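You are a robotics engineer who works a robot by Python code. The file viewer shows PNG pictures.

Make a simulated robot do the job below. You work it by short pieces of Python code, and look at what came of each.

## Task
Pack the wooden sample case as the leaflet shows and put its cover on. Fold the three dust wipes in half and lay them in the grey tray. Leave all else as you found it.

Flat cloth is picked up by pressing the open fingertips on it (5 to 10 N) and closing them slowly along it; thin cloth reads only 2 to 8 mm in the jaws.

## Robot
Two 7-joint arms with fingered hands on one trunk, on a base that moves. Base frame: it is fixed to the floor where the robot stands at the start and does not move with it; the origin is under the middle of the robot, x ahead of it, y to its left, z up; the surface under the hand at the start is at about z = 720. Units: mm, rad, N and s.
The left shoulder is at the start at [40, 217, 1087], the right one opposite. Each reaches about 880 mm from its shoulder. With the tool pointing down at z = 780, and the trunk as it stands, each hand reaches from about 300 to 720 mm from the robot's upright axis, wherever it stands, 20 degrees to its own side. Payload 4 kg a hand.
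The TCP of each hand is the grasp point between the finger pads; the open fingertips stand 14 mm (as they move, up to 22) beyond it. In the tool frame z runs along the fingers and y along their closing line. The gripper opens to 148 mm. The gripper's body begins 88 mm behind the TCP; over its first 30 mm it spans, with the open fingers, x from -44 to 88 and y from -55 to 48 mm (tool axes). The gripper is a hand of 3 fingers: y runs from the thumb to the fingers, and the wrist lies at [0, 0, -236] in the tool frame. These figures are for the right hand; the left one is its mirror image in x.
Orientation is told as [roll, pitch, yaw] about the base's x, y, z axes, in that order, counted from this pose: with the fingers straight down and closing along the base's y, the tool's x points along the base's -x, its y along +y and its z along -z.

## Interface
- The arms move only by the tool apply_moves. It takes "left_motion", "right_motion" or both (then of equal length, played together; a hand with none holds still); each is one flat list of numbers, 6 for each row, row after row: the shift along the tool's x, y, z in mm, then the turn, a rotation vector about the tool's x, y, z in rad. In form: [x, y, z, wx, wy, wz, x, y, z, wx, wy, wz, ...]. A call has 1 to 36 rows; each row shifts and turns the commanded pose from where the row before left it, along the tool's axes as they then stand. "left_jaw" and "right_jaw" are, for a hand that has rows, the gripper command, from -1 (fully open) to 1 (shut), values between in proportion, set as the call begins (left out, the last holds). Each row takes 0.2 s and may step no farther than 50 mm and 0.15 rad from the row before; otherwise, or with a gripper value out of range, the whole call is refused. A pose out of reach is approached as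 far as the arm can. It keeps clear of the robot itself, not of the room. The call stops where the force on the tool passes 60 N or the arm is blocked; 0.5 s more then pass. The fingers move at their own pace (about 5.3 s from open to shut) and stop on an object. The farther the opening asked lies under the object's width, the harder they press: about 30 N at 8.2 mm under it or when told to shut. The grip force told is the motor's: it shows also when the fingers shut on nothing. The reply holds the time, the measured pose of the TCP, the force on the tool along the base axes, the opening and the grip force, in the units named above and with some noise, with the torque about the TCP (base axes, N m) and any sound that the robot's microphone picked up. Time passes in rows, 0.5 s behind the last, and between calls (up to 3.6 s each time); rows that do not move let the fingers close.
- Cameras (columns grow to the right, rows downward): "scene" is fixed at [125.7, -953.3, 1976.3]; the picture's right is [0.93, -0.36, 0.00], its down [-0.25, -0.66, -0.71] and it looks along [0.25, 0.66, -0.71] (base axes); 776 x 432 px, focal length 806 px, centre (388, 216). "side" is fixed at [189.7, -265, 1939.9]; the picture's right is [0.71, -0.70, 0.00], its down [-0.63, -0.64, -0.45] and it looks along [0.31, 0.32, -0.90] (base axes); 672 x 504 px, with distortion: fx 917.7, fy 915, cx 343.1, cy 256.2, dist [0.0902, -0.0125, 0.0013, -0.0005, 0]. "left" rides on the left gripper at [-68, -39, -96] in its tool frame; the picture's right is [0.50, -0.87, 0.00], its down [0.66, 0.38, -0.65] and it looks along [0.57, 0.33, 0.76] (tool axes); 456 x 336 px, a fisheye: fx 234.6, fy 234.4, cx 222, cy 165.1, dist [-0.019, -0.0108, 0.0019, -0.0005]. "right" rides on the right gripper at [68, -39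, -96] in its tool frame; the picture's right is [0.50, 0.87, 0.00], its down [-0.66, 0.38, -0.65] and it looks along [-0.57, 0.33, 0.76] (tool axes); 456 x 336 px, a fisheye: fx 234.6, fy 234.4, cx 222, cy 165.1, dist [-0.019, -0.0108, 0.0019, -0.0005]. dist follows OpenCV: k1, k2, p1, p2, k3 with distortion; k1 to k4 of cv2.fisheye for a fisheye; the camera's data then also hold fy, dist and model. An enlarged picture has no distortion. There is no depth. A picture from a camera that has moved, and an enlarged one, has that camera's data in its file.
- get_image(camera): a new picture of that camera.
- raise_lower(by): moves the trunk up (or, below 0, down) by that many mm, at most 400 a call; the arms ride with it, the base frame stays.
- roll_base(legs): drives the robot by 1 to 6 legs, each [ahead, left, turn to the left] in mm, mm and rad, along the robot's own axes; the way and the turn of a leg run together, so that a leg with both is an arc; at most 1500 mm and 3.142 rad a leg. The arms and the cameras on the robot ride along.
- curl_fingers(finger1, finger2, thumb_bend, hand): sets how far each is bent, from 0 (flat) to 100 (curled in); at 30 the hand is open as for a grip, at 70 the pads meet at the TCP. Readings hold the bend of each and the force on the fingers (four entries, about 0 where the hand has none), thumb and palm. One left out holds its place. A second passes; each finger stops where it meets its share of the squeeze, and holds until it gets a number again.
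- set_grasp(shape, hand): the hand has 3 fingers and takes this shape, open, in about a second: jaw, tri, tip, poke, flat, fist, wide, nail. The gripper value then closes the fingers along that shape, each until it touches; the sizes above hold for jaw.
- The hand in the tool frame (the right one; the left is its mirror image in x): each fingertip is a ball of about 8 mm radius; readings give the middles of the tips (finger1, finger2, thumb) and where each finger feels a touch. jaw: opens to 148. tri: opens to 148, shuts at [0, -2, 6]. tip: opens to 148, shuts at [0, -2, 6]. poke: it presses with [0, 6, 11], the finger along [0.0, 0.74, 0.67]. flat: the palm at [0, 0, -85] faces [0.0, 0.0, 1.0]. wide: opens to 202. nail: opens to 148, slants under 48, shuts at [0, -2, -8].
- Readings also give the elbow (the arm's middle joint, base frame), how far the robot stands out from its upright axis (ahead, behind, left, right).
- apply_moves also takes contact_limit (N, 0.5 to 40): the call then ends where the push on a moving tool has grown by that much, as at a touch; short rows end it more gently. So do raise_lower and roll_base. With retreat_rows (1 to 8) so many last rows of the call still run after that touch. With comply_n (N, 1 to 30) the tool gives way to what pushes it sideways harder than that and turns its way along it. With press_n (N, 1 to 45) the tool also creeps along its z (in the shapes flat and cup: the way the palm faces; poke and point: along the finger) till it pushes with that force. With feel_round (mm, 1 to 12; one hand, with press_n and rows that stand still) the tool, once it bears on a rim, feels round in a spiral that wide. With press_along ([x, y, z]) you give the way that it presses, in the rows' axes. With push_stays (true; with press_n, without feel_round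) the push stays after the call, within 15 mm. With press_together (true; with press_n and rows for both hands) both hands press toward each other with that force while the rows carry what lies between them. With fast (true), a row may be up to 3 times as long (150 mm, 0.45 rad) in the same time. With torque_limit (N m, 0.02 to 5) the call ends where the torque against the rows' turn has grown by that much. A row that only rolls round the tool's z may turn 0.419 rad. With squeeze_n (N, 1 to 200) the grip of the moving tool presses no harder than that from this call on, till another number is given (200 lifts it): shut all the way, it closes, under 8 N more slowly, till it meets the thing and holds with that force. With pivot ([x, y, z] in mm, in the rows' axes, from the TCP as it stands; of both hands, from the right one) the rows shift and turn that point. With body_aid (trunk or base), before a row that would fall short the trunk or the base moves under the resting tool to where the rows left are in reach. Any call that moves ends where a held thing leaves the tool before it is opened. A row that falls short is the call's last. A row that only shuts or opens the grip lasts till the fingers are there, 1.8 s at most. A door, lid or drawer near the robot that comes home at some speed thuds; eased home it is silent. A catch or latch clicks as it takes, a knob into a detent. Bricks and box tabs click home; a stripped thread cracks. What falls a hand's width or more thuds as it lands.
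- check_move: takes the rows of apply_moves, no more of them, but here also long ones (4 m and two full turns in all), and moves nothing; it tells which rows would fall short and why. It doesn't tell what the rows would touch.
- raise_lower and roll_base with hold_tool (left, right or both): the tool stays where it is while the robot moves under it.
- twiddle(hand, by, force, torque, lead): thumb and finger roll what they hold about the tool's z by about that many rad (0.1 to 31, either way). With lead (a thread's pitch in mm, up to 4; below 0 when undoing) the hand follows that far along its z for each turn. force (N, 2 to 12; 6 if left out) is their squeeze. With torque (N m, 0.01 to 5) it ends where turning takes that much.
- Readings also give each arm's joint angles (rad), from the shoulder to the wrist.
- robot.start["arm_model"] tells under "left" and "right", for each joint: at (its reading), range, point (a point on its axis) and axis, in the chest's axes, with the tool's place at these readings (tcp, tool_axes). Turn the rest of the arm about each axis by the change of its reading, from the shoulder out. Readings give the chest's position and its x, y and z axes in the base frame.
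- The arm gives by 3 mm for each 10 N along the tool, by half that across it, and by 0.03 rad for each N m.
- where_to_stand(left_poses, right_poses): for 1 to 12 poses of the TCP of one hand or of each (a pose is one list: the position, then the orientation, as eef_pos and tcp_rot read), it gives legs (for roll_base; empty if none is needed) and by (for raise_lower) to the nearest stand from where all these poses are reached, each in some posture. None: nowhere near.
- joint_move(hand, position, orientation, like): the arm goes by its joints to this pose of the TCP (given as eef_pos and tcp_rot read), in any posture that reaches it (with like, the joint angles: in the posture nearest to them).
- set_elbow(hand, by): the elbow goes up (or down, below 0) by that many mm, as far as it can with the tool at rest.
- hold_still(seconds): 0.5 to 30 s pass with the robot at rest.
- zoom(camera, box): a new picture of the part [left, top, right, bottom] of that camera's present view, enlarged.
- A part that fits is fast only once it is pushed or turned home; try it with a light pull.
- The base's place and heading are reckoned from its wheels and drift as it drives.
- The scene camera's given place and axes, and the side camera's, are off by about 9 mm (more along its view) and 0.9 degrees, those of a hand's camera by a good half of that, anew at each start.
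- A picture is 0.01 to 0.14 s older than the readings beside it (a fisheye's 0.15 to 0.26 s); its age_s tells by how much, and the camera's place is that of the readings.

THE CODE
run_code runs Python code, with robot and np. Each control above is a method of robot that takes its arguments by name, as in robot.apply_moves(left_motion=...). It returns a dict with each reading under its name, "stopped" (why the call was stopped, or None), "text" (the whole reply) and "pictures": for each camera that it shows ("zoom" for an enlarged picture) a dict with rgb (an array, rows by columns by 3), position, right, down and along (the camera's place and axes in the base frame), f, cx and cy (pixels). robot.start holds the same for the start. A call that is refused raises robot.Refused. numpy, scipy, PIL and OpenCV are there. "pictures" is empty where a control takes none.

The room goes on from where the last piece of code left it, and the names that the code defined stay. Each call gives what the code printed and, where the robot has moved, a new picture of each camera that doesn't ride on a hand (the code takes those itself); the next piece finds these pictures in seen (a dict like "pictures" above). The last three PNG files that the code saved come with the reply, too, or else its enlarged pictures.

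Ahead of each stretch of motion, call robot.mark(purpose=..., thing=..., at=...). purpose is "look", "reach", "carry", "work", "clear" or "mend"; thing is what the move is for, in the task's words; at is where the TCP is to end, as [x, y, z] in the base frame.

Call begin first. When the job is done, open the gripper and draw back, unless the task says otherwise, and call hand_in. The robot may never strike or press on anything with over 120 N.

Request:
begin()

```text
The code runs in /workdir/runs/start0.
time: 0.0
left_eef_pos: [323.4, 363.0, 879.6]
left_tcp_rot: [0.0, 0.002, 0.0]
left_ft_force: [0.0, 0.0, 0.0]
left_moment: [0.0, 0.0, 0.0]
left_opening: 148.0
left_grasp_force: 0.0
left_shape: jaw
left_bend: [30.0, 30.0, 30.0]
left_finger forces: [0.0, 0.0, 0.0, 0.1, 0.0, 0.1]
left_fingertips: [[-70.9, 41.4, 6.6], [70.9, 40.8, 6.8], [0.0, -81.4, 5.5]]
left_joint angles: [1.143, 1.353, -0.956, 2.342, -2.288, 2.217, -1.389]
left_elbow: [141.0, 568.0, 1060.0]
right_eef_pos: [447.0, 74.3, 877.5]
right_tcp_rot: [-0.002, -0.002, 0.0]
right_ft_force: [0.0, 0.0, 0.0]
right_moment: [0.0, 0.0, 0.0]
right_opening: 148.0
right_grasp_force: 0.1
right_shape: jaw
right_bend: [30.0, 30.0, 30.0]
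right_finger forces: [0.1, 0.0, 0.0, 0.0, 0.0, 0.0]
right_fingertips: [[70.4, 41.0, 5.8], [-71.5, 41.4, 5.7], [0.3, -83.0, 5.6]]
right_joint angles: [1.758, 0.04, -1.721, 1.595, 2.274, -1.712, 0.48]
right_elbow: [401.0, -202.0, 1150.0]
trunk travel left (down, up): [-257.0, 249.0]
robot x, y, heading: [-1.8, 3.8, 0.0]
stands out: [530.0, 280.0, 640.0, 280.0]
chest position: [4.2, 2.3, 1085.9]
chest axes: [[1.0, 0.0, -0.0039], [0.0, 1.0, -0.0021], [0.0039, 0.0021, 1.0]]
at 0 s; pictures: scene, side
```

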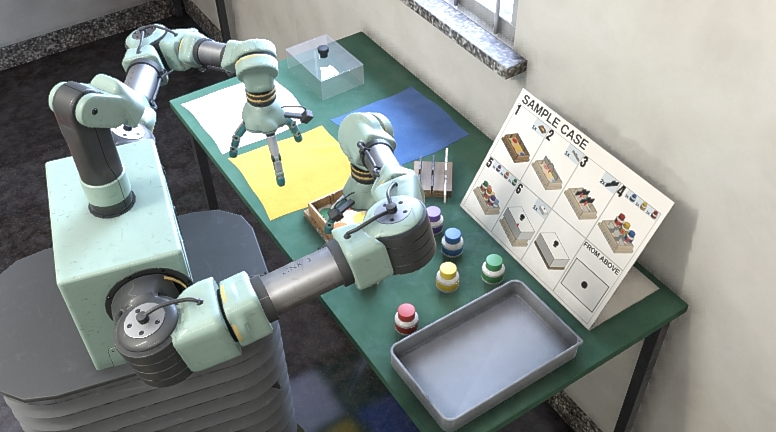

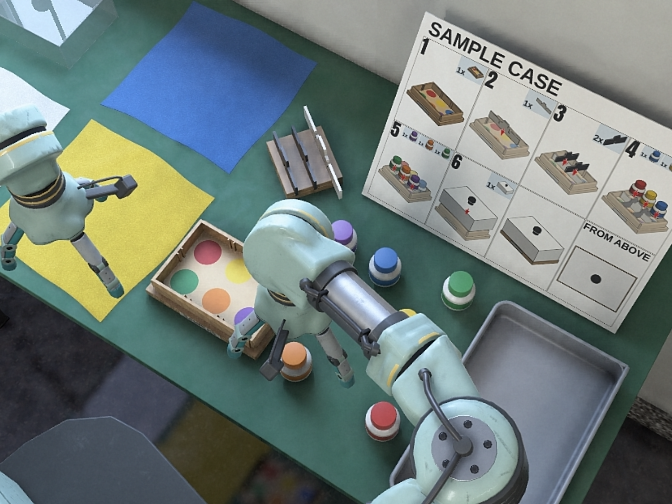

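```python
import numpy as np, cv2
from PIL import Image
print(robot.start.keys())
def save(p,name):
    Image.fromarray(np.asarray(p['rgb']).astype(np.uint8)).save(name)
r=robot.zoom(camera='side',box=[360,0,672,340]); print(r['text']); p=r['pictures']['zoom']; print(p['rgb'].shape, {k:v for k,v in p.items() if k!='rgb'}); save(p,'z1.png')
r=robot.zoom(camera='side',box=[385,30,520,150]); save(r['pictures']['zoom'],'z2.png')
r=robot.zoom(camera='side',box=[530,85,672,250]); save(r['pictures']['zoom'],'z3.png')
```

```text
dict_keys(['stopped', 'text', 'time', 'left_eef_pos', 'left_tcp_rot', 'left_ft_force', 'left_moment', 'left_opening', 'left_grasp_force', 'left_shape', 'left_bend', 'left_finger forces', 'left_fingertips', 'left_joint angles', 'left_elbow', 'right_eef_pos', 'right_tcp_rot', 'right_ft_force', 'right_moment', 'right_opening', 'right_grasp_force', 'right_shape', 'right_bend', 'right_finger forces', 'right_fingertips', 'right_joint angles', 'right_elbow', 'trunk travel left (down, up)', 'robot x, y, heading', 'stands out', 'chest position', 'chest axes', 'pictures', 'arm_model'])
1.49 times; it has an f, cx and cy of its own
(506, 672, 3) {'position': array([ 189.7, -265. , 1939.9]), 'right': array([ 0.7118, -0.7024,  0.    ]), 'down': array([-0.629 , -0.6374, -0.4452]), 'along': array([ 0.3127,  0.3169, -0.8954]), 'f': 1367.0, 'cx': 165.6, 'cy': 380.5, 'age_s': 0.043}
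at 0 s; pictures: z1.png, z2.png, z3.png
```

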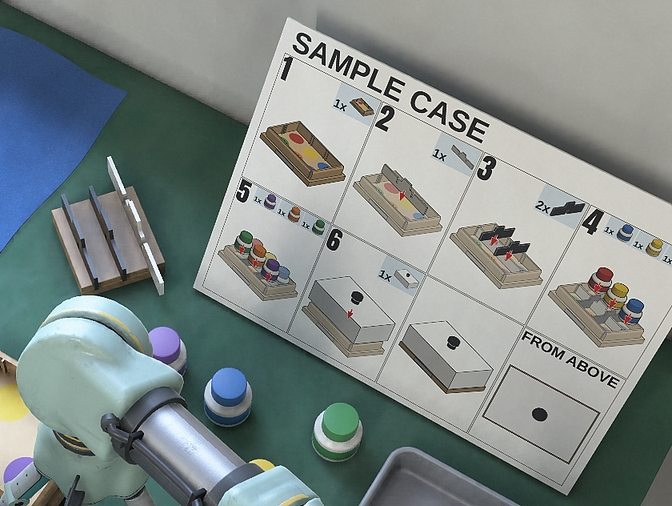

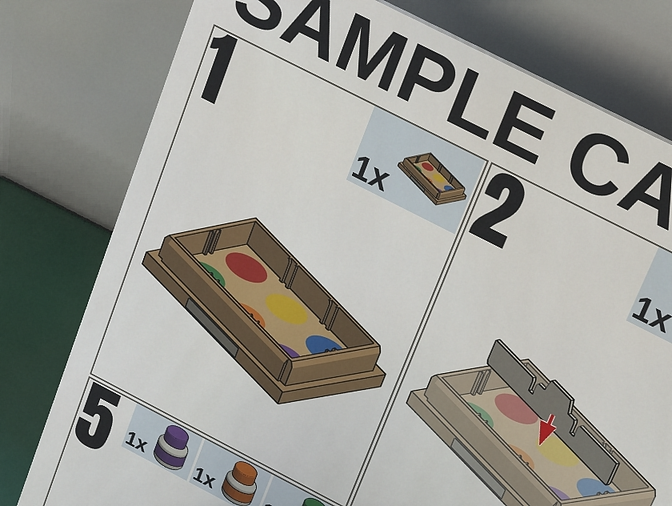

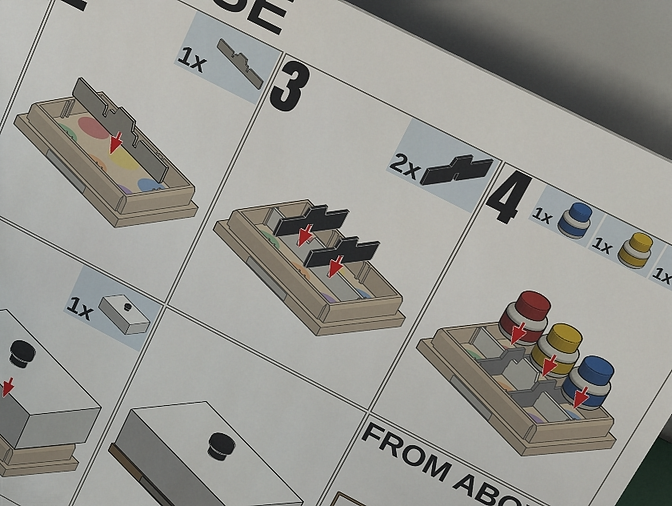

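```python
r=robot.zoom(camera='side',box=[460,95,572,179]); save(r['pictures']['zoom'],'z1.png')
r=robot.zoom(camera='side',box=[365,115,512,250]); save(r['pictures']['zoom'],'z2.png')
r=robot.zoom(camera='scene',box=[455,80,685,335]); save(r['pictures']['zoom'],'z3.png')
```

```text
at 0 s; pictures: z1.png, z2.png, z3.png
```

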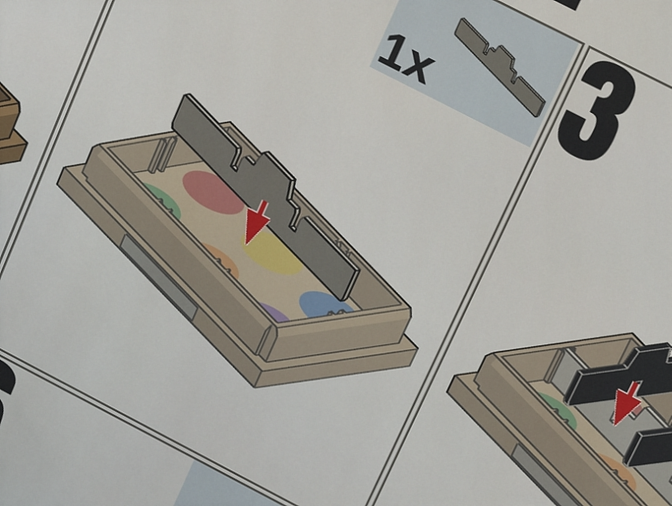

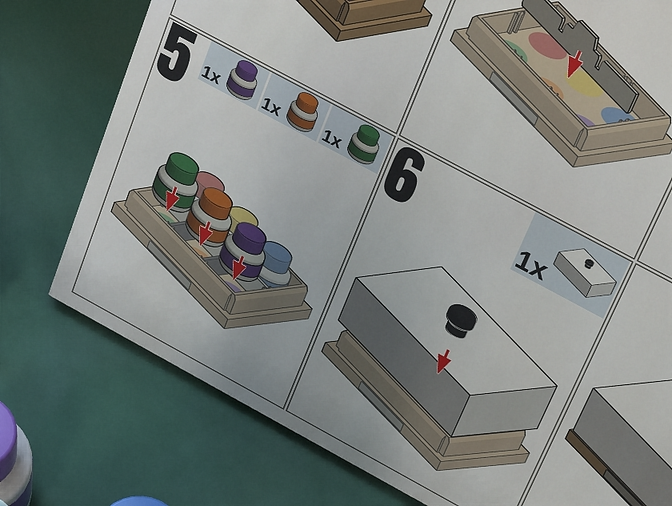

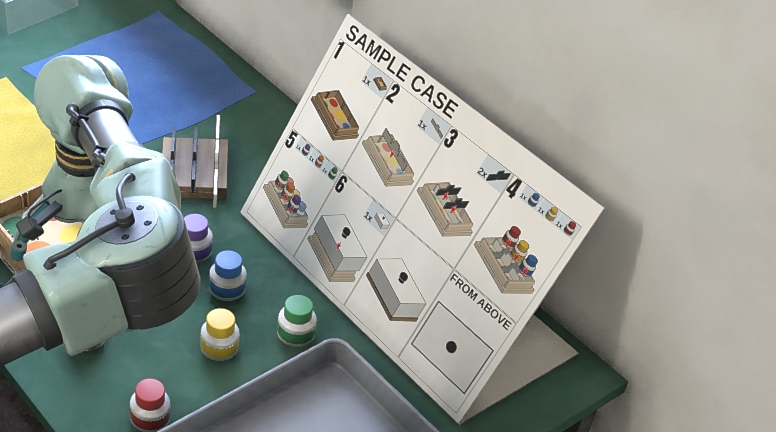

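```python
r=robot.zoom(camera='side',box=[135,210,305,370]); save(r['pictures']['zoom'],'z1.png'); Zcase=r['pictures']['zoom']
r=robot.zoom(camera='side',box=[250,95,362,205]); save(r['pictures']['zoom'],'z2.png'); Zrack=r['pictures']['zoom']
r=robot.zoom(camera='scene',box=[270,25,385,110]); save(r['pictures']['zoom'],'z3.png'); Zcov=r['pictures']['zoom']
for z in (Zcase,Zrack,Zcov): print(z['rgb'].shape,z['f'],z['cx'],z['cy'])
```

```text
(506, 672, 3) 2897.1 722.9 146.1
(506, 672, 3) 4215.7 506.0 741.2
(432, 776, 3) 4097.0 695.5 970.7
at 0 s; pictures: z1.png, z2.png, z3.png
```

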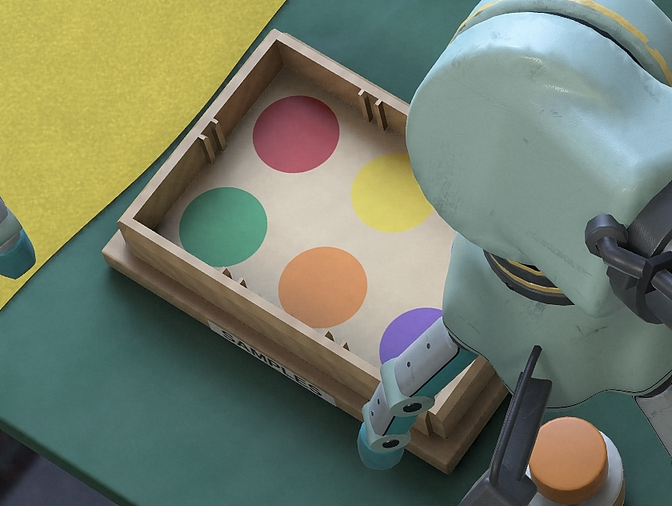

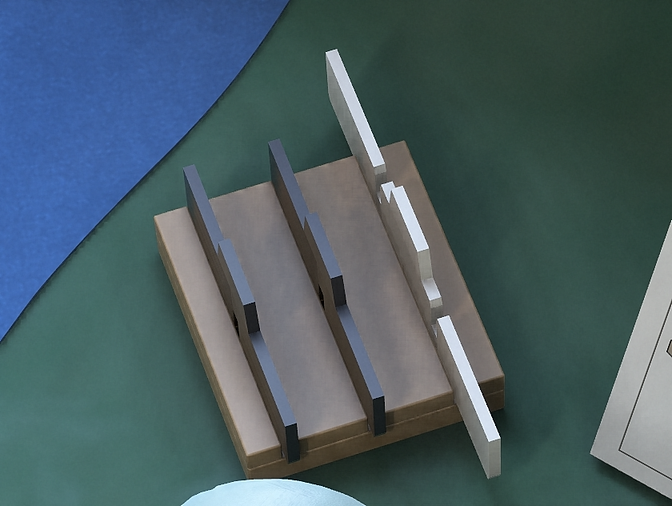

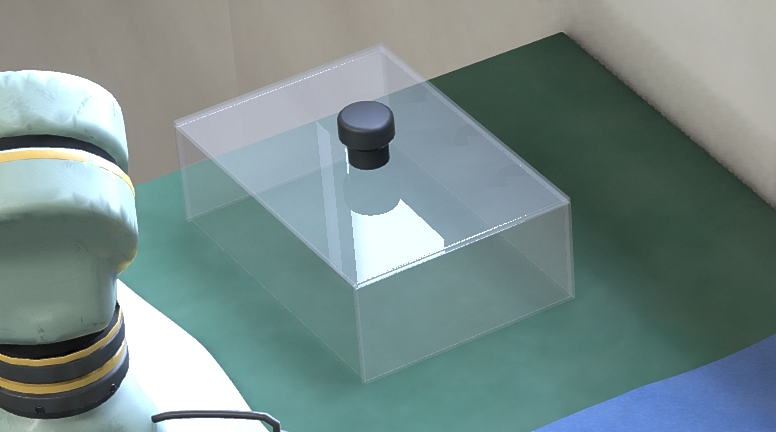

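```python
r=robot.get_image(camera='right'); R0=r['pictures']['right']; save(R0,'z1.png'); print({k:v for k,v in R0.items() if k!='rgb'})
r=robot.get_image(camera='left'); L0=r['pictures']['left']; save(L0,'z2.png'); print({k:v for k,v in L0.items() if k!='rgb'})
print(robot.start['arm_model'])
print({k:{kk:vv for kk,vv in v.items() if kk!='rgb'} for k,v in robot.start['pictures'].items()})
```

```text
{'position': array([379.5,  36.2, 973.4]), 'right': array([-0.4986,  0.8668, -0.0028]), 'down': array([0.6554, 0.3791, 0.6532]), 'along': array([ 0.5673,  0.3238, -0.7572]), 'f': 234.6, 'cx': 222.0, 'cy': 165.1, 'fy': 234.4, 'dist': array([-0.019 , -0.0108,  0.0019, -0.0005]), 'model': 'fisheye', 'age_s': 0.225}
{'position': array([392.1, 323.5, 976.2]), 'right': array([-0.501 , -0.8655,  0.0026]), 'down': array([-0.6539,  0.3805,  0.6539]), 'along': array([-0.567 ,  0.326 , -0.7565]), 'f': 234.6, 'cx': 222.0, 'cy': 165.1, 'fy': 234.4, 'dist': array([-0.019 , -0.0108,  0.0019, -0.0005]), 'model': 'fisheye', 'age_s': 0.249}
{'left': {'at': [1.14371, 1.3528, -0.95592, 2.34241, -2.2883, 2.21727, -1.38963], 'range': [[-1.15192, 2.96706], [-0.40143, 2.56563], [-2.56563, 2.56563], [0.03491, 2.51327], [-2.86234, 2.86234], [-2.86234, 2.86234], [-3.00197, 3.00197]], 'point': [[35.8, 144.1, 1.3], [35.8, 214.3, 1.4], [57.4, 321.3, -8.1], [136.8, 565.6, -24.3], [210.5, 511.1, -4.1], [315.0, 358.5, 34.2], [315.4, 358.7, -20.8]], 'axis': [[0.0, -1.0, -0.0021], [0.4107, -0.0019, 0.9118], [-0.1973, -0.9765, 0.0868], [0.178, -0.1227, -0.9764], [-0.5535, 0.8079, -0.2024], [0.1526, 0.85, 0.5041], [-0.0067, -0.0034, 1.0]], 'slides': [False, False, False, False, False, False, False], 'tcp': [316.6, 359.3, -201.5], 'tool_axes': [[-1.0, -0.0001, -0.0067], [-0.0001, 1.0, 0.0035], [0.0067, 0.0034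, -1.0]]}, 'right': {'at': [1.7572, 0.04084, -1.72037, 1.59453, 2.27381, -1.71269, 0.47979], 'range': [[-1.15192, 2.96706], [-0.40143, 2.56563], [-2.56563, 2.56563], [0.03491, 2.51327], [-2.86234, 2.86234], [-2.86234, 2.86234], [-3.00197, 3.00197]], 'point': [[35.8, -148.7, 0.7], [35.8, -218.9, 0.5], [143.3, -223.4, 21.2], [396.2, -204.2, 65.4], [429.7, -116.8, 58.4], [438.1, 70.0, 31.8], [438.6, 70.1, -23.2]], 'axis': [[0.0, -1.0, -0.0021], [0.1891, 0.0021, -0.982], [0.9811, -0.0413, 0.1889], [-0.181, 0.1469, 0.9724], [0.0446, 0.989, -0.1411], [0.7727, 0.4006, -0.4924], [0.0086, 0.0027, -1.0]], 'slides': [False, False, False, False, False, False, False], 'tcp': [440.1, 70.6, -203.9], 'tool_axes': [[-1.0, 0.0006, -0.0086], [0.0006, 1.0, 0.0027], [0.0086, 0.0027, -1.0]]}}
{'scene': {'position': array([ 125.7, -953.3, 1976.3]), 'right': array([ 0.9332, -0.3593,  0.    ]), 'down': array([-0.2537, -0.6589, -0.7081]), 'along': array([ 0.2544,  0.6608, -0.7061]), 'f': 806.1, 'cx': 388.0, 'cy': 216.0, 'age_s': 0.025}, 'right': {'position': array([379.5,  36.2, 973.4]), 'right': array([-0.4986,  0.8668, -0.0028]), 'down': array([0.6554, 0.3791, 0.6532]), 'along': array([ 0.5673,  0.3238, -0.7572]), 'f': 234.6, 'cx': 222.0, 'cy': 165.1, 'fy': 234.4, 'dist': array([-0.019 , -0.0108,  0.0019, -0.0005]), 'model': 'fisheye', 'age_s': 0.225}, 'left': {'position': array([392.1, 323.5, 976.2]), 'right': array([-0.501 , -0.8655,  0.0026]), 'down': array([-0.6539,  0.3805,  0.6539]), 'along': array([-0.567 ,  0.326 , -0.7565]), 'f': 234.6, 'cx': 222.0, 'cy': 165.1, 'fy': 234.4, 'dist': array([-0.019 , -0.0108,  0.0019, -0.0005]), 'model': 'fisheye', 'age_s': 0.249}, 'side': {'position': array([ 189.7, -265. , 1939.9]), 'right': array([ 0.7118, -0.7024,  0.    ]), 'down': array([-0.629 , -0.6374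, -0.4452]), 'along': array([ 0.3127,  0.3169, -0.8954]), 'f': 917.7, 'cx': 343.1, 'cy': 256.2, 'fy': 915.0, 'dist': array([ 0.0902, -0.0125,  0.0013, -0.0005,  0.    ]), 'model': 'radial', 'age_s': 0.043}}
at 0 s; pictures: z1.png, z2.png
```

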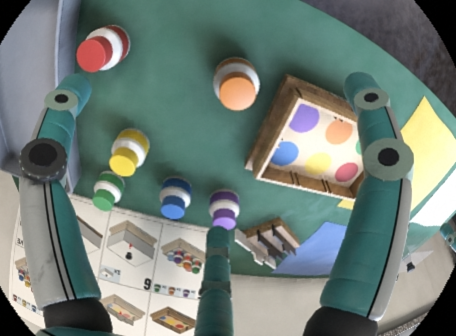

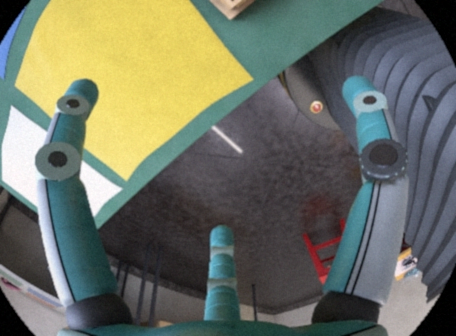

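```python
lib = r'''
import numpy as np, cv2
from PIL import Image, ImageDraw
from scipy.spatial.transform import Rotation as Rot
np.set_printoptions(precision=2,suppress=True,linewidth=170)
def save(p,name,scale=1):
    a=np.asarray(p['rgb'] if isinstance(p,dict) else p).astype(np.uint8)
    if scale!=1: a=cv2.resize(a,None,fx=scale,fy=scale,interpolation=cv2.INTER_CUBIC)
    Image.fromarray(a).save(name)
def camR(p):
    M=np.array([p['right'],p['down'],p['along']],float).T
    U,S,Vt=np.linalg.svd(M); return U@Vt
def Kof(p): return np.array([[p['f'],0,p['cx']],[0,p.get('fy',p['f']),p['cy']],[0,0,1.]])
def cray(p,uv):
    uv=np.array(uv,float).reshape(-1,1,2); m=p.get('model')
    if m=='fisheye':
        xd=(uv[:,0,0]-p['cx'])/p['f']; yd=(uv[:,0,1]-p['cy'])/p['fy']; td=np.hypot(xd,yd); k=p['dist']; t=td.copy()
        for _ in range(20): t=td/(1+k[0]*t**2+k[1]*t**4+k[2]*t**6+k[3]*t**8)
        s=np.sin(t)/np.maximum(td,1e-9); d=np.c_[xd*s,yd*s,np.cos(t)]
    else:
        if m=='radial': n=cv2.undistortPoints(uv,Kof(p),np.array(p['dist'],float))[:,0]
        else: n=np.c_[(uv[:,0,0]-p['cx'])/p['f'],(uv[:,0,1]-p['cy'])/p.get('fy',p['f'])]
        d=np.c_[n,np.ones(len(n))]
    return d/np.linalg.norm(d,axis=1,keepdims=True)
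def ray(p,uv): return cray(p,uv)@camR(p).T
def onz(p,uv,z):
    d=ray(p,uv); o=np.array(p['position'],float); t=(np.array(z)-o[2])/d[:,2]; P=o+d*t[:,None]
    return P[0] if np.ndim(uv)==1 else P
def proj(p,P):
    P1=np.atleast_2d(P); c=(P1-np.array(p['position']))@camR(p); m=p.get('model')
    if m=='fisheye':
        r=np.hypot(c[:,0],c[:,1]); t=np.arctan2(r,c[:,2]); k=p['dist']; td=t*(1+k[0]*t**2+k[1]*t**4+k[2]*t**6+k[3]*t**8)
        uv=np.c_[p['cx']+p['f']*td*c[:,0]/r,p['cy']+p['fy']*td*c[:,1]/r]
    elif m=='radial': uv=cv2.projectPoints(c,np.zeros(3),np.zeros(3),Kof(p),np.array(p['dist'],float))[0][:,0]
    else: uv=np.c_[p['cx']+p['f']*c[:,0]/c[:,2],p['cy']+p.get('fy',p['f'])*c[:,1]/c[:,2]]
    return uv[0] if np.ndim(P)==1 else uv
def tri(obs):
    A=np.zeros((3,3));b=np.zeros(3);L=[]
    for p,uv in obs:
        d=ray(p,uv)[0];o=np.array(p['position']);M=np.eye(3)-np.outer(d,d);A+=M;b+=M@o;L.append((M,o))
    X=np.linalg.solve(A,b); return X,np.array([np.linalg.norm(M@(X-o)) for M,o in L])
R0T=np.diag([-1.,1,-1])
def toolR(rpy): return Rot.from_euler('xyz',rpy).as_matrix()@R0T
def rpyof(R): return Rot.from_matrix(R@R0T).as_euler('xyz')
def ortho(p,x0,x1,y0,y1,z,s):
    # picture: up=+x, left=+y ; s px/mm
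    H=int((x1-x0)*s);W=int((y1-y0)*s)
    X=x1-(np.arange(H)+.5)/s;Y=y1-(np.arange(W)+.5)/s
    XX,YY=np.meshgrid(X,Y,indexing='ij');P=np.c_[XX.ravel(),YY.ravel(),np.full(XX.size,z)]
    uv=proj(p,P).reshape(H,W,2).astype(np.float32)
    return cv2.remap(np.asarray(p['rgb']).astype(np.uint8),uv[...,0],uv[...,1],cv2.INTER_CUBIC)
def grid(img,x0,x1,y0,y1,s,step=50):
    im=img.copy()
    for x in range(int(np.ceil(x0/step)*step),int(x1)+1,step):
        r=int((x1-x)*s);cv2.line(im,(0,r),(im.shape[1],r),(255,255,255),1);cv2.putText(im,str(x),(2,r-2),0,.4,(255,60,60),1)
    for y in range(int(np.ceil(y0/step)*step),int(y1)+1,step):
        c=int((y1-y)*s);cv2.line(im,(c,0),(c,im.shape[0]),(255,255,255),1);cv2.putText(im,str(y),(c+2,12),0,.4,(255,60,60),1)
    return cv2.addWeighted(im,.6,img,.4,0)
'''
open('lib.py','w').write(lib); exec(lib)
def zoom(cam,box):
    return robot.zoom(camera=cam,box=[float(b) for b in box])['pictures']['zoom']
S0=robot.start['pictures']['side']; C0=robot.start['pictures']['scene']
ZR_case=zoom('right',[240,65,380,210]); save(ZR_case,'z1.png',1.5)
ZR_rack=zoom('right',[225,205,315,280]); save(ZR_rack,'z2.png',1.5)
a=ortho(S0,250,950,-500,800,720,0.8); b=ortho(C0,250,950,-500,800,720,0.8)
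save(np.vstack([grid(a,250,950,-500,800,0.8,100),grid(b,250,950,-500,800,0.8,100)]),'z3.png')
for z in (ZR_case,ZR_rack): print({k:v for k,v in z.items() if k!='rgb'},z['rgb'].shape)
```

```text
{'position': array([379.5,  36.2, 973.4]), 'right': array([-0.5 ,  0.87, -0.  ]), 'down': array([0.66, 0.38, 0.65]), 'along': array([ 0.57,  0.32, -0.76]), 'f': 561.9, 'cx': -43.4, 'cy': 320.3, 'age_s': 0.225} (456, 456, 3)
{'position': array([379.5,  36.2, 973.4]), 'right': array([-0.5 ,  0.87, -0.  ]), 'down': array([0.66, 0.38, 0.65]), 'along': array([ 0.57,  0.32, -0.76]), 'f': 1009.5, 'cx': -13.4, 'cy': -149.0, 'age_s': 0.225} (456, 456, 3)
at 0 s; pictures: z1.png, z2.png, z3.png
```

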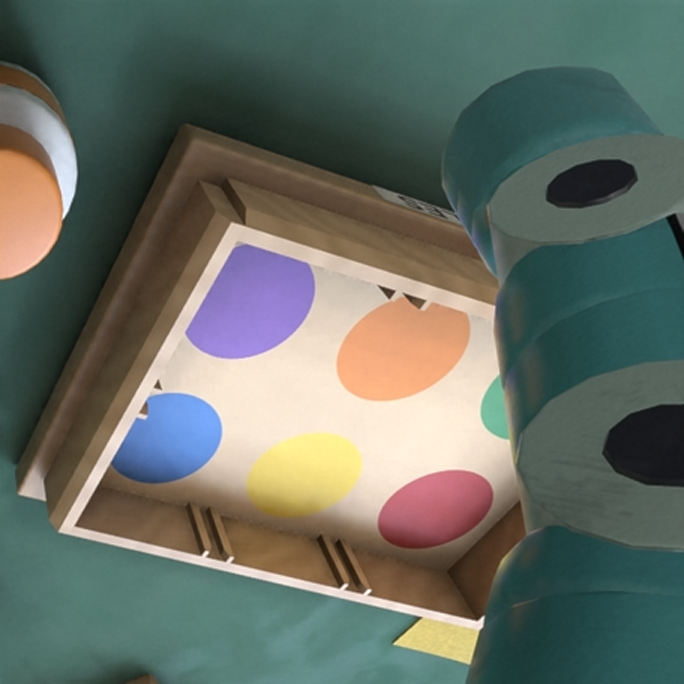

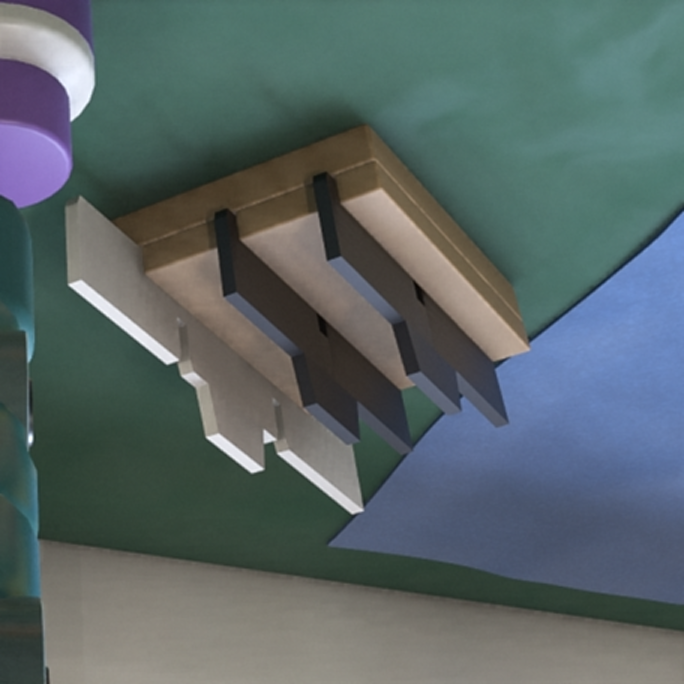

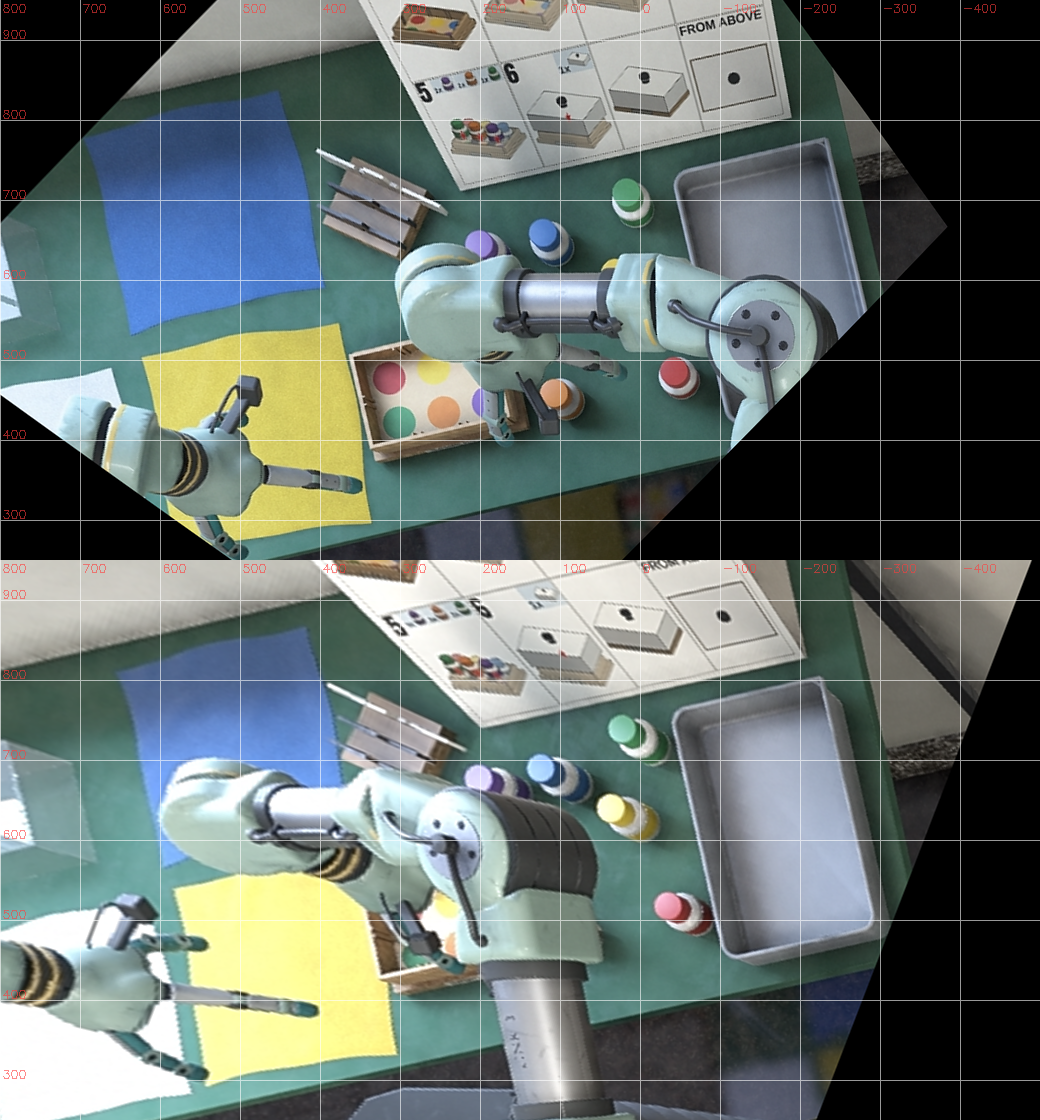

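```python
lib2 = r'''
import time
SZ={'side':(672,504),'scene':(776,432),'left':(456,336),'right':(456,336)}
def zoom(cam,box):
    return robot.zoom(camera=cam,box=[int(round(b)) for b in box])['pictures']['zoom']
def vcam(p,target,half,size=(900,700),up=(0,0,1)):
    o=np.array(p['position'],float);a=np.array(target,float)-o;D=np.linalg.norm(a);a/=D
    r=np.cross(a,np.array(up,float));r/=np.linalg.norm(r);d=np.cross(a,r)
    return dict(position=o,right=r,down=d,along=a,f=size[0]/2/(half/D),cx=(size[0]-1)/2,cy=(size[1]-1)/2,size=size)
def render(tiles,v):
    W,H=v['size'];uu,vv=np.meshgrid(np.arange(W),np.arange(H));d=ray(v,np.c_[uu.ravel(),vv.ravel()])
    out=np.zeros((H,W,3),np.uint8);best=np.full((H,W),-1.)
    for t in tiles:
        P=np.array(t['position'])+d*1000
        uv=proj(t,P).reshape(H,W,2).astype(np.float32);h,w=t['rgb'].shape[:2]
        m=np.minimum(np.minimum(uv[...,0],w-1-uv[...,0]),np.minimum(uv[...,1],h-1-uv[...,1]))
        m[((d@np.array(t['along'])).reshape(H,W))<0.05]=-5
        sc=np.where(m>=0.5,(0 if t.get('model') else 1000)+m,-2)
        k=sc>best
        if k.any():
            im=cv2.remap(np.asarray(t['rgb']).astype(np.uint8),uv[...,0],uv[...,1],cv2.INTER_CUBIC)
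            out[k]=im[k];best[k]=sc[k]
    q=dict(v);q['rgb']=out;return q
def tiles_for(cam,p,v,mag=6):
    W,H=v['size'];g=np.array([(u,w) for u in np.linspace(0,W-1,15) for w in np.linspace(0,H-1,15)])
    uv=proj(p,np.array(p['position'])+ray(v,g)*1000);w,h=SZ[cam]
    l,t=np.maximum(uv.min(0)-2,0);r,b=np.minimum(uv.max(0)+2,[w,h])
    tw=w/mag;th=(w if cam in('left','right') else h)/mag
    nx=max(1,int(np.ceil((r-l-tw)/(tw*.85)))+1);ny=max(1,int(np.ceil((b-t-th)/(th*.85)))+1)
    T=[]
    for x in (np.linspace(l,r-tw,nx) if nx>1 else [min(max((l+r-tw)/2,0),w-tw)]):
        for y in (np.linspace(t,b-th,ny) if ny>1 else [min(max((t+b-th)/2,0),h-th)]):
            try: T.append(zoom(cam,[x,y,x+tw,y+th]))
            except Exception as e: print('zoom',e)
    return T
def look(cam,target,half,size=(900,700),up=(0,0,1),mag=6):
    p=robot.get_image(camera=cam)['pictures'][cam]
    v=vcam(p,target,half,size,up);T=tiles_for(cam,p,v,mag)
    q=render([p]+T,v);q['tiles']=[p]+T;q['cam']=cam;q['raw']={k:p[k] for k in('position','right','down','along')}
    return q
def ticks(p,step=50):
    im=np.asarray(p['rgb']).astype(np.uint8).copy();H,W=im.shape[:2]
    for u in range(0,W,step):
        cv2.line(im,(u,0),(u,6),(255,255,0),1)
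        if u%100==0: cv2.putText(im,str(u),(u+2,16),0,.35,(255,255,0),1)
    for u in range(0,H,step):
        cv2.line(im,(0,u),(6,u),(255,255,0),1)
        if u%100==0: cv2.putText(im,str(u),(8,u+4),0,.35,(255,255,0),1)
    return im
'''
open('lib2.py','w').write(lib2); exec(lib2)
t=time.time()
V_sc=look('side',[440,250,740],130,(1000,800),up=(1,0,0)); print(len(V_sc['tiles']),time.time()-t)
V_rc=look('right',[440,235,740],110,(1000,800)); print(len(V_rc['tiles']),time.time()-t)
V_sr=look('side',[685,310,750],105,(1000,800),up=(1,0,0)); print(len(V_sr['tiles']),time.time()-t)
save(V_sc,'z1.png');save(V_rc,'z2.png');save(V_sr,'z3.png')
```

```text
13 6.757532835006714
10 10.739217042922974
7 14.661098718643188
at 0 s; pictures: z1.png, z2.png, z3.png
```

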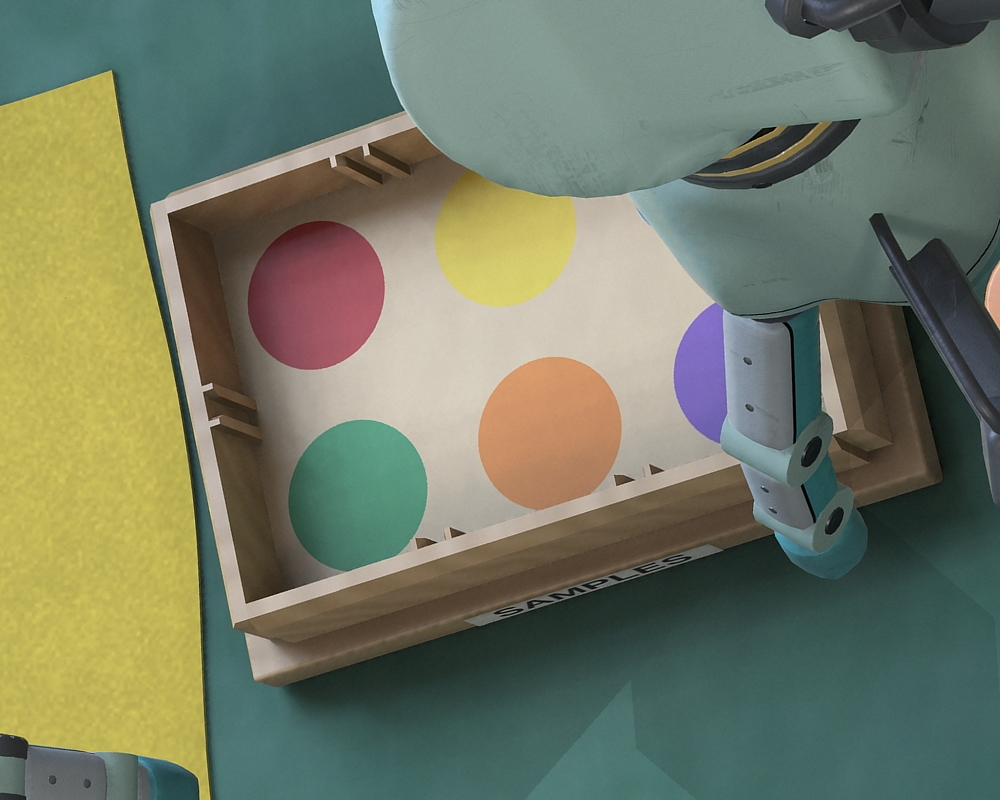

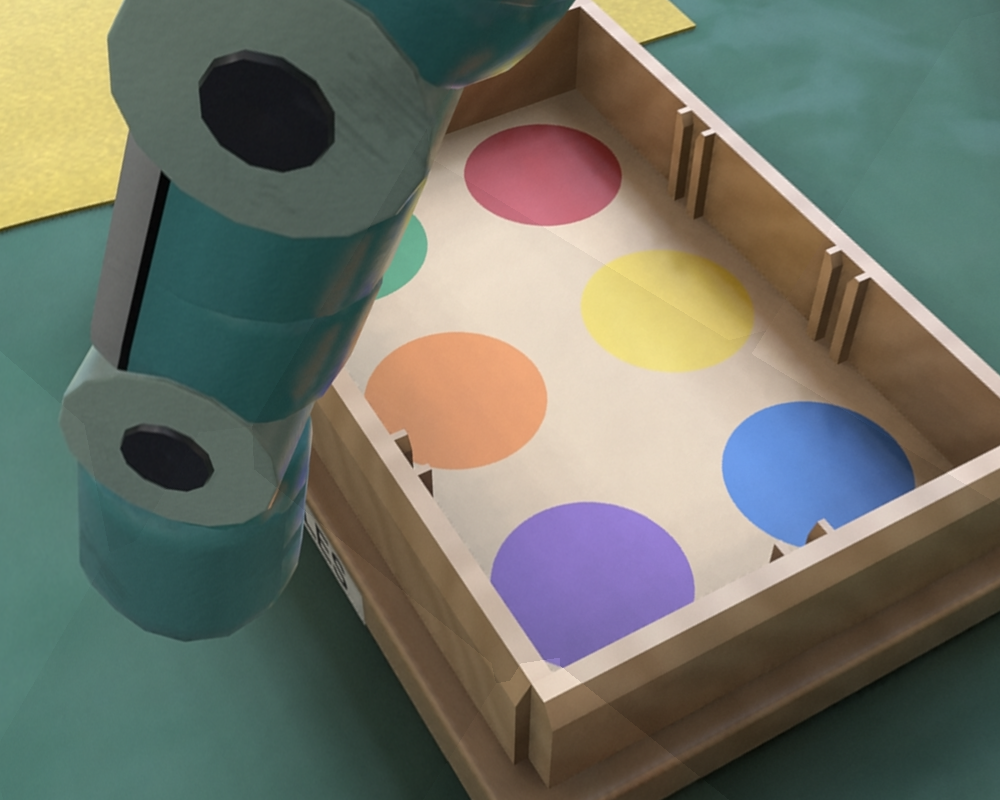

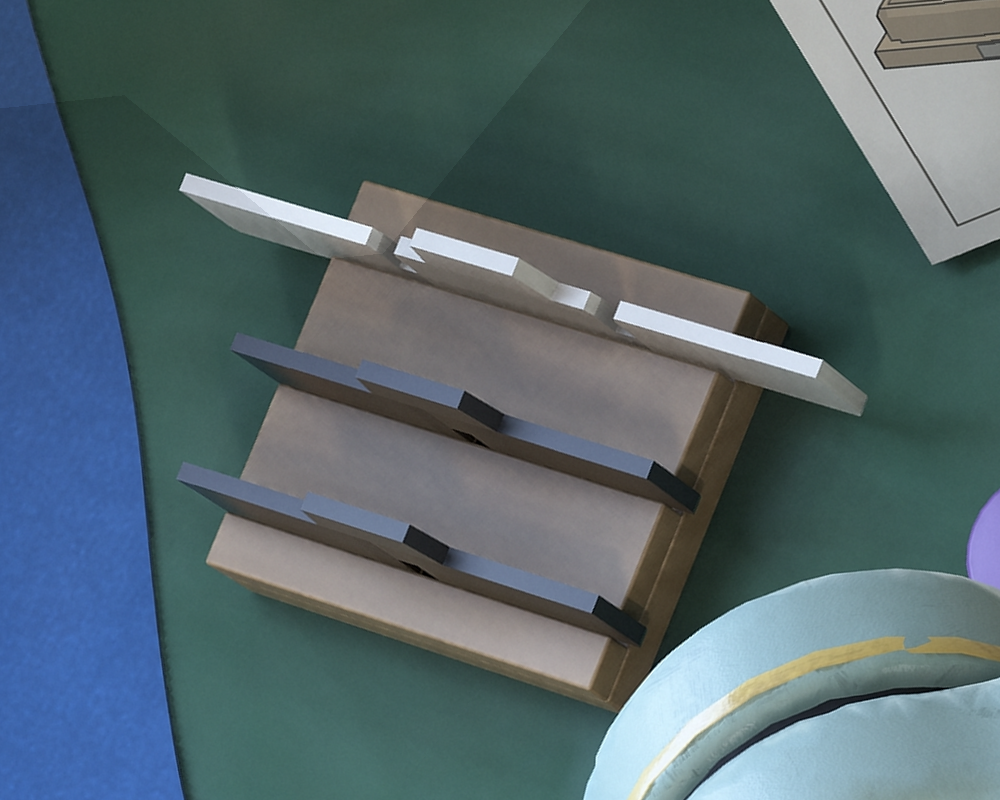

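```python
V_rr=look('right',[685,310,750],95,(1000,800))
V_cr=look('scene',[685,310,750],105,(1000,800))
V_cc=look('scene',[440,260,740],120,(1000,800))
save(V_rr,'z1.png');save(V_cr,'z2.png');save(V_cc,'z3.png')
```

```text
at 0 s; pictures: z1.png, z2.png, z3.png
```

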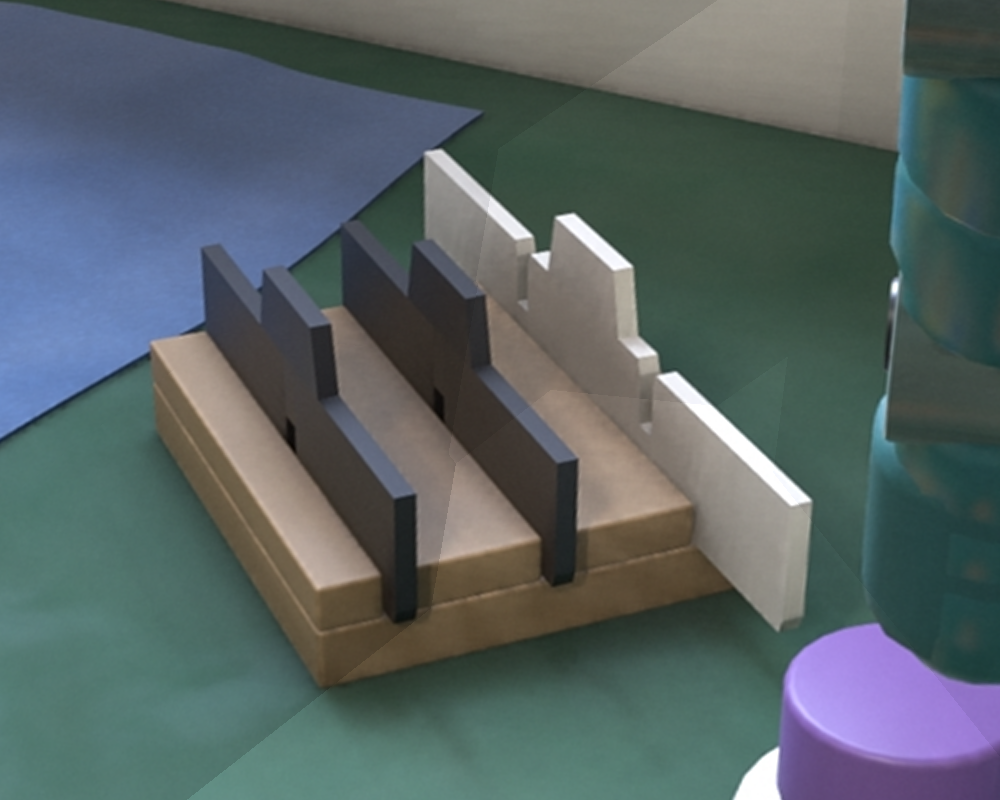

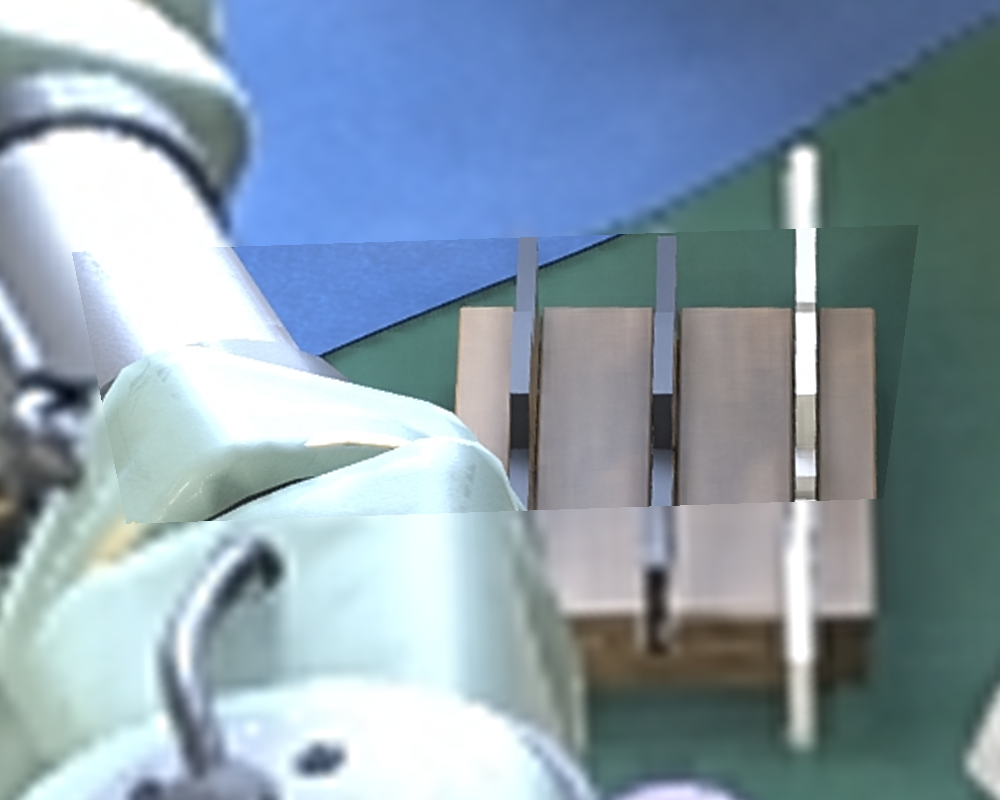

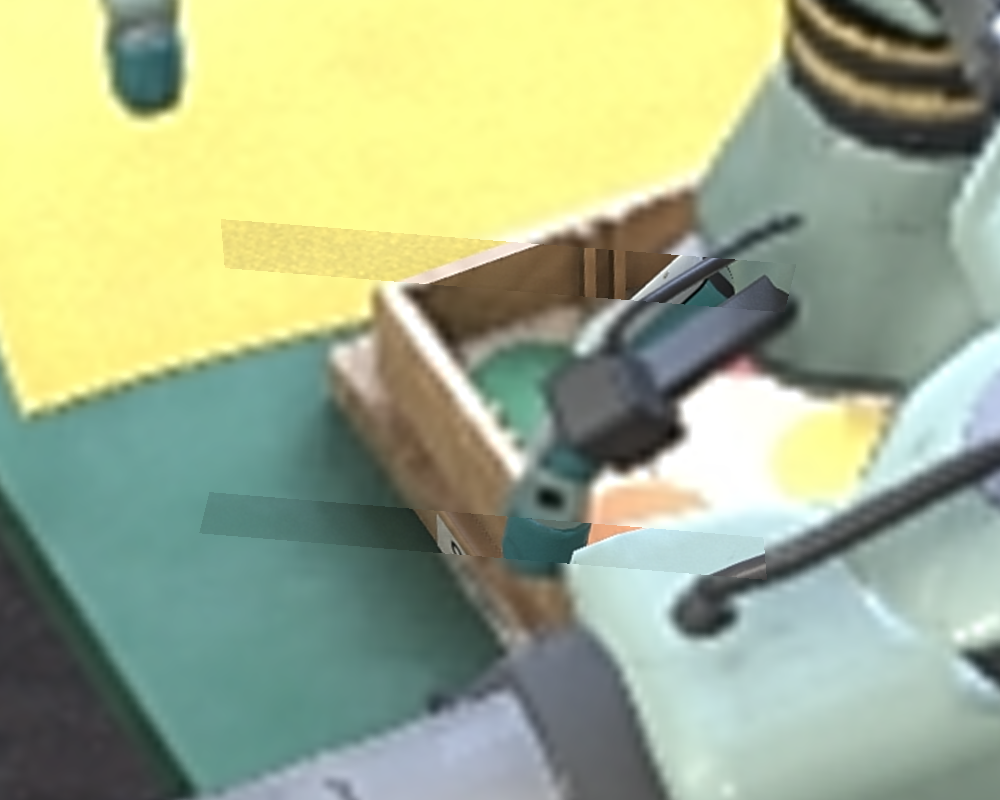

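```python
lib2=lib2.replace("sc=np.where(m>=0.5,(0 if t.get('model') else 1000)+m,-2)","sc=np.where(m>=0.5,(0 if t is tiles[0] else 1000)+m,-2)").replace("uv=proj(t,P).reshape(H,W,2).astype(np.float32);","uv=(proj(t,P)-0.5).reshape(H,W,2).astype(np.float32);")
open('lib2.py','w').write(lib2); exec(lib2)
def rerender(q,v=None):
    v=v or {k:q[k] for k in ('position','right','down','along','f','cx','cy','size')}
    n=render(q['tiles'],v); n['tiles']=q['tiles']; n['cam']=q['cam']; n['raw']=q['raw']; return n
V_cr=rerender(V_cr);V_cc=rerender(V_cc)
V_rr=rerender(V_rr);V_sr=rerender(V_sr);V_sc=rerender(V_sc);V_rc=rerender(V_rc)
V_rj=look('right',[560,30,750],200,(1100,900),mag=4)
save(V_cr,'z1.png');save(V_cc,'z2.png');save(V_rj,'z3.png')
```

```text
at 0 s; pictures: z1.png, z2.png, z3.png
```

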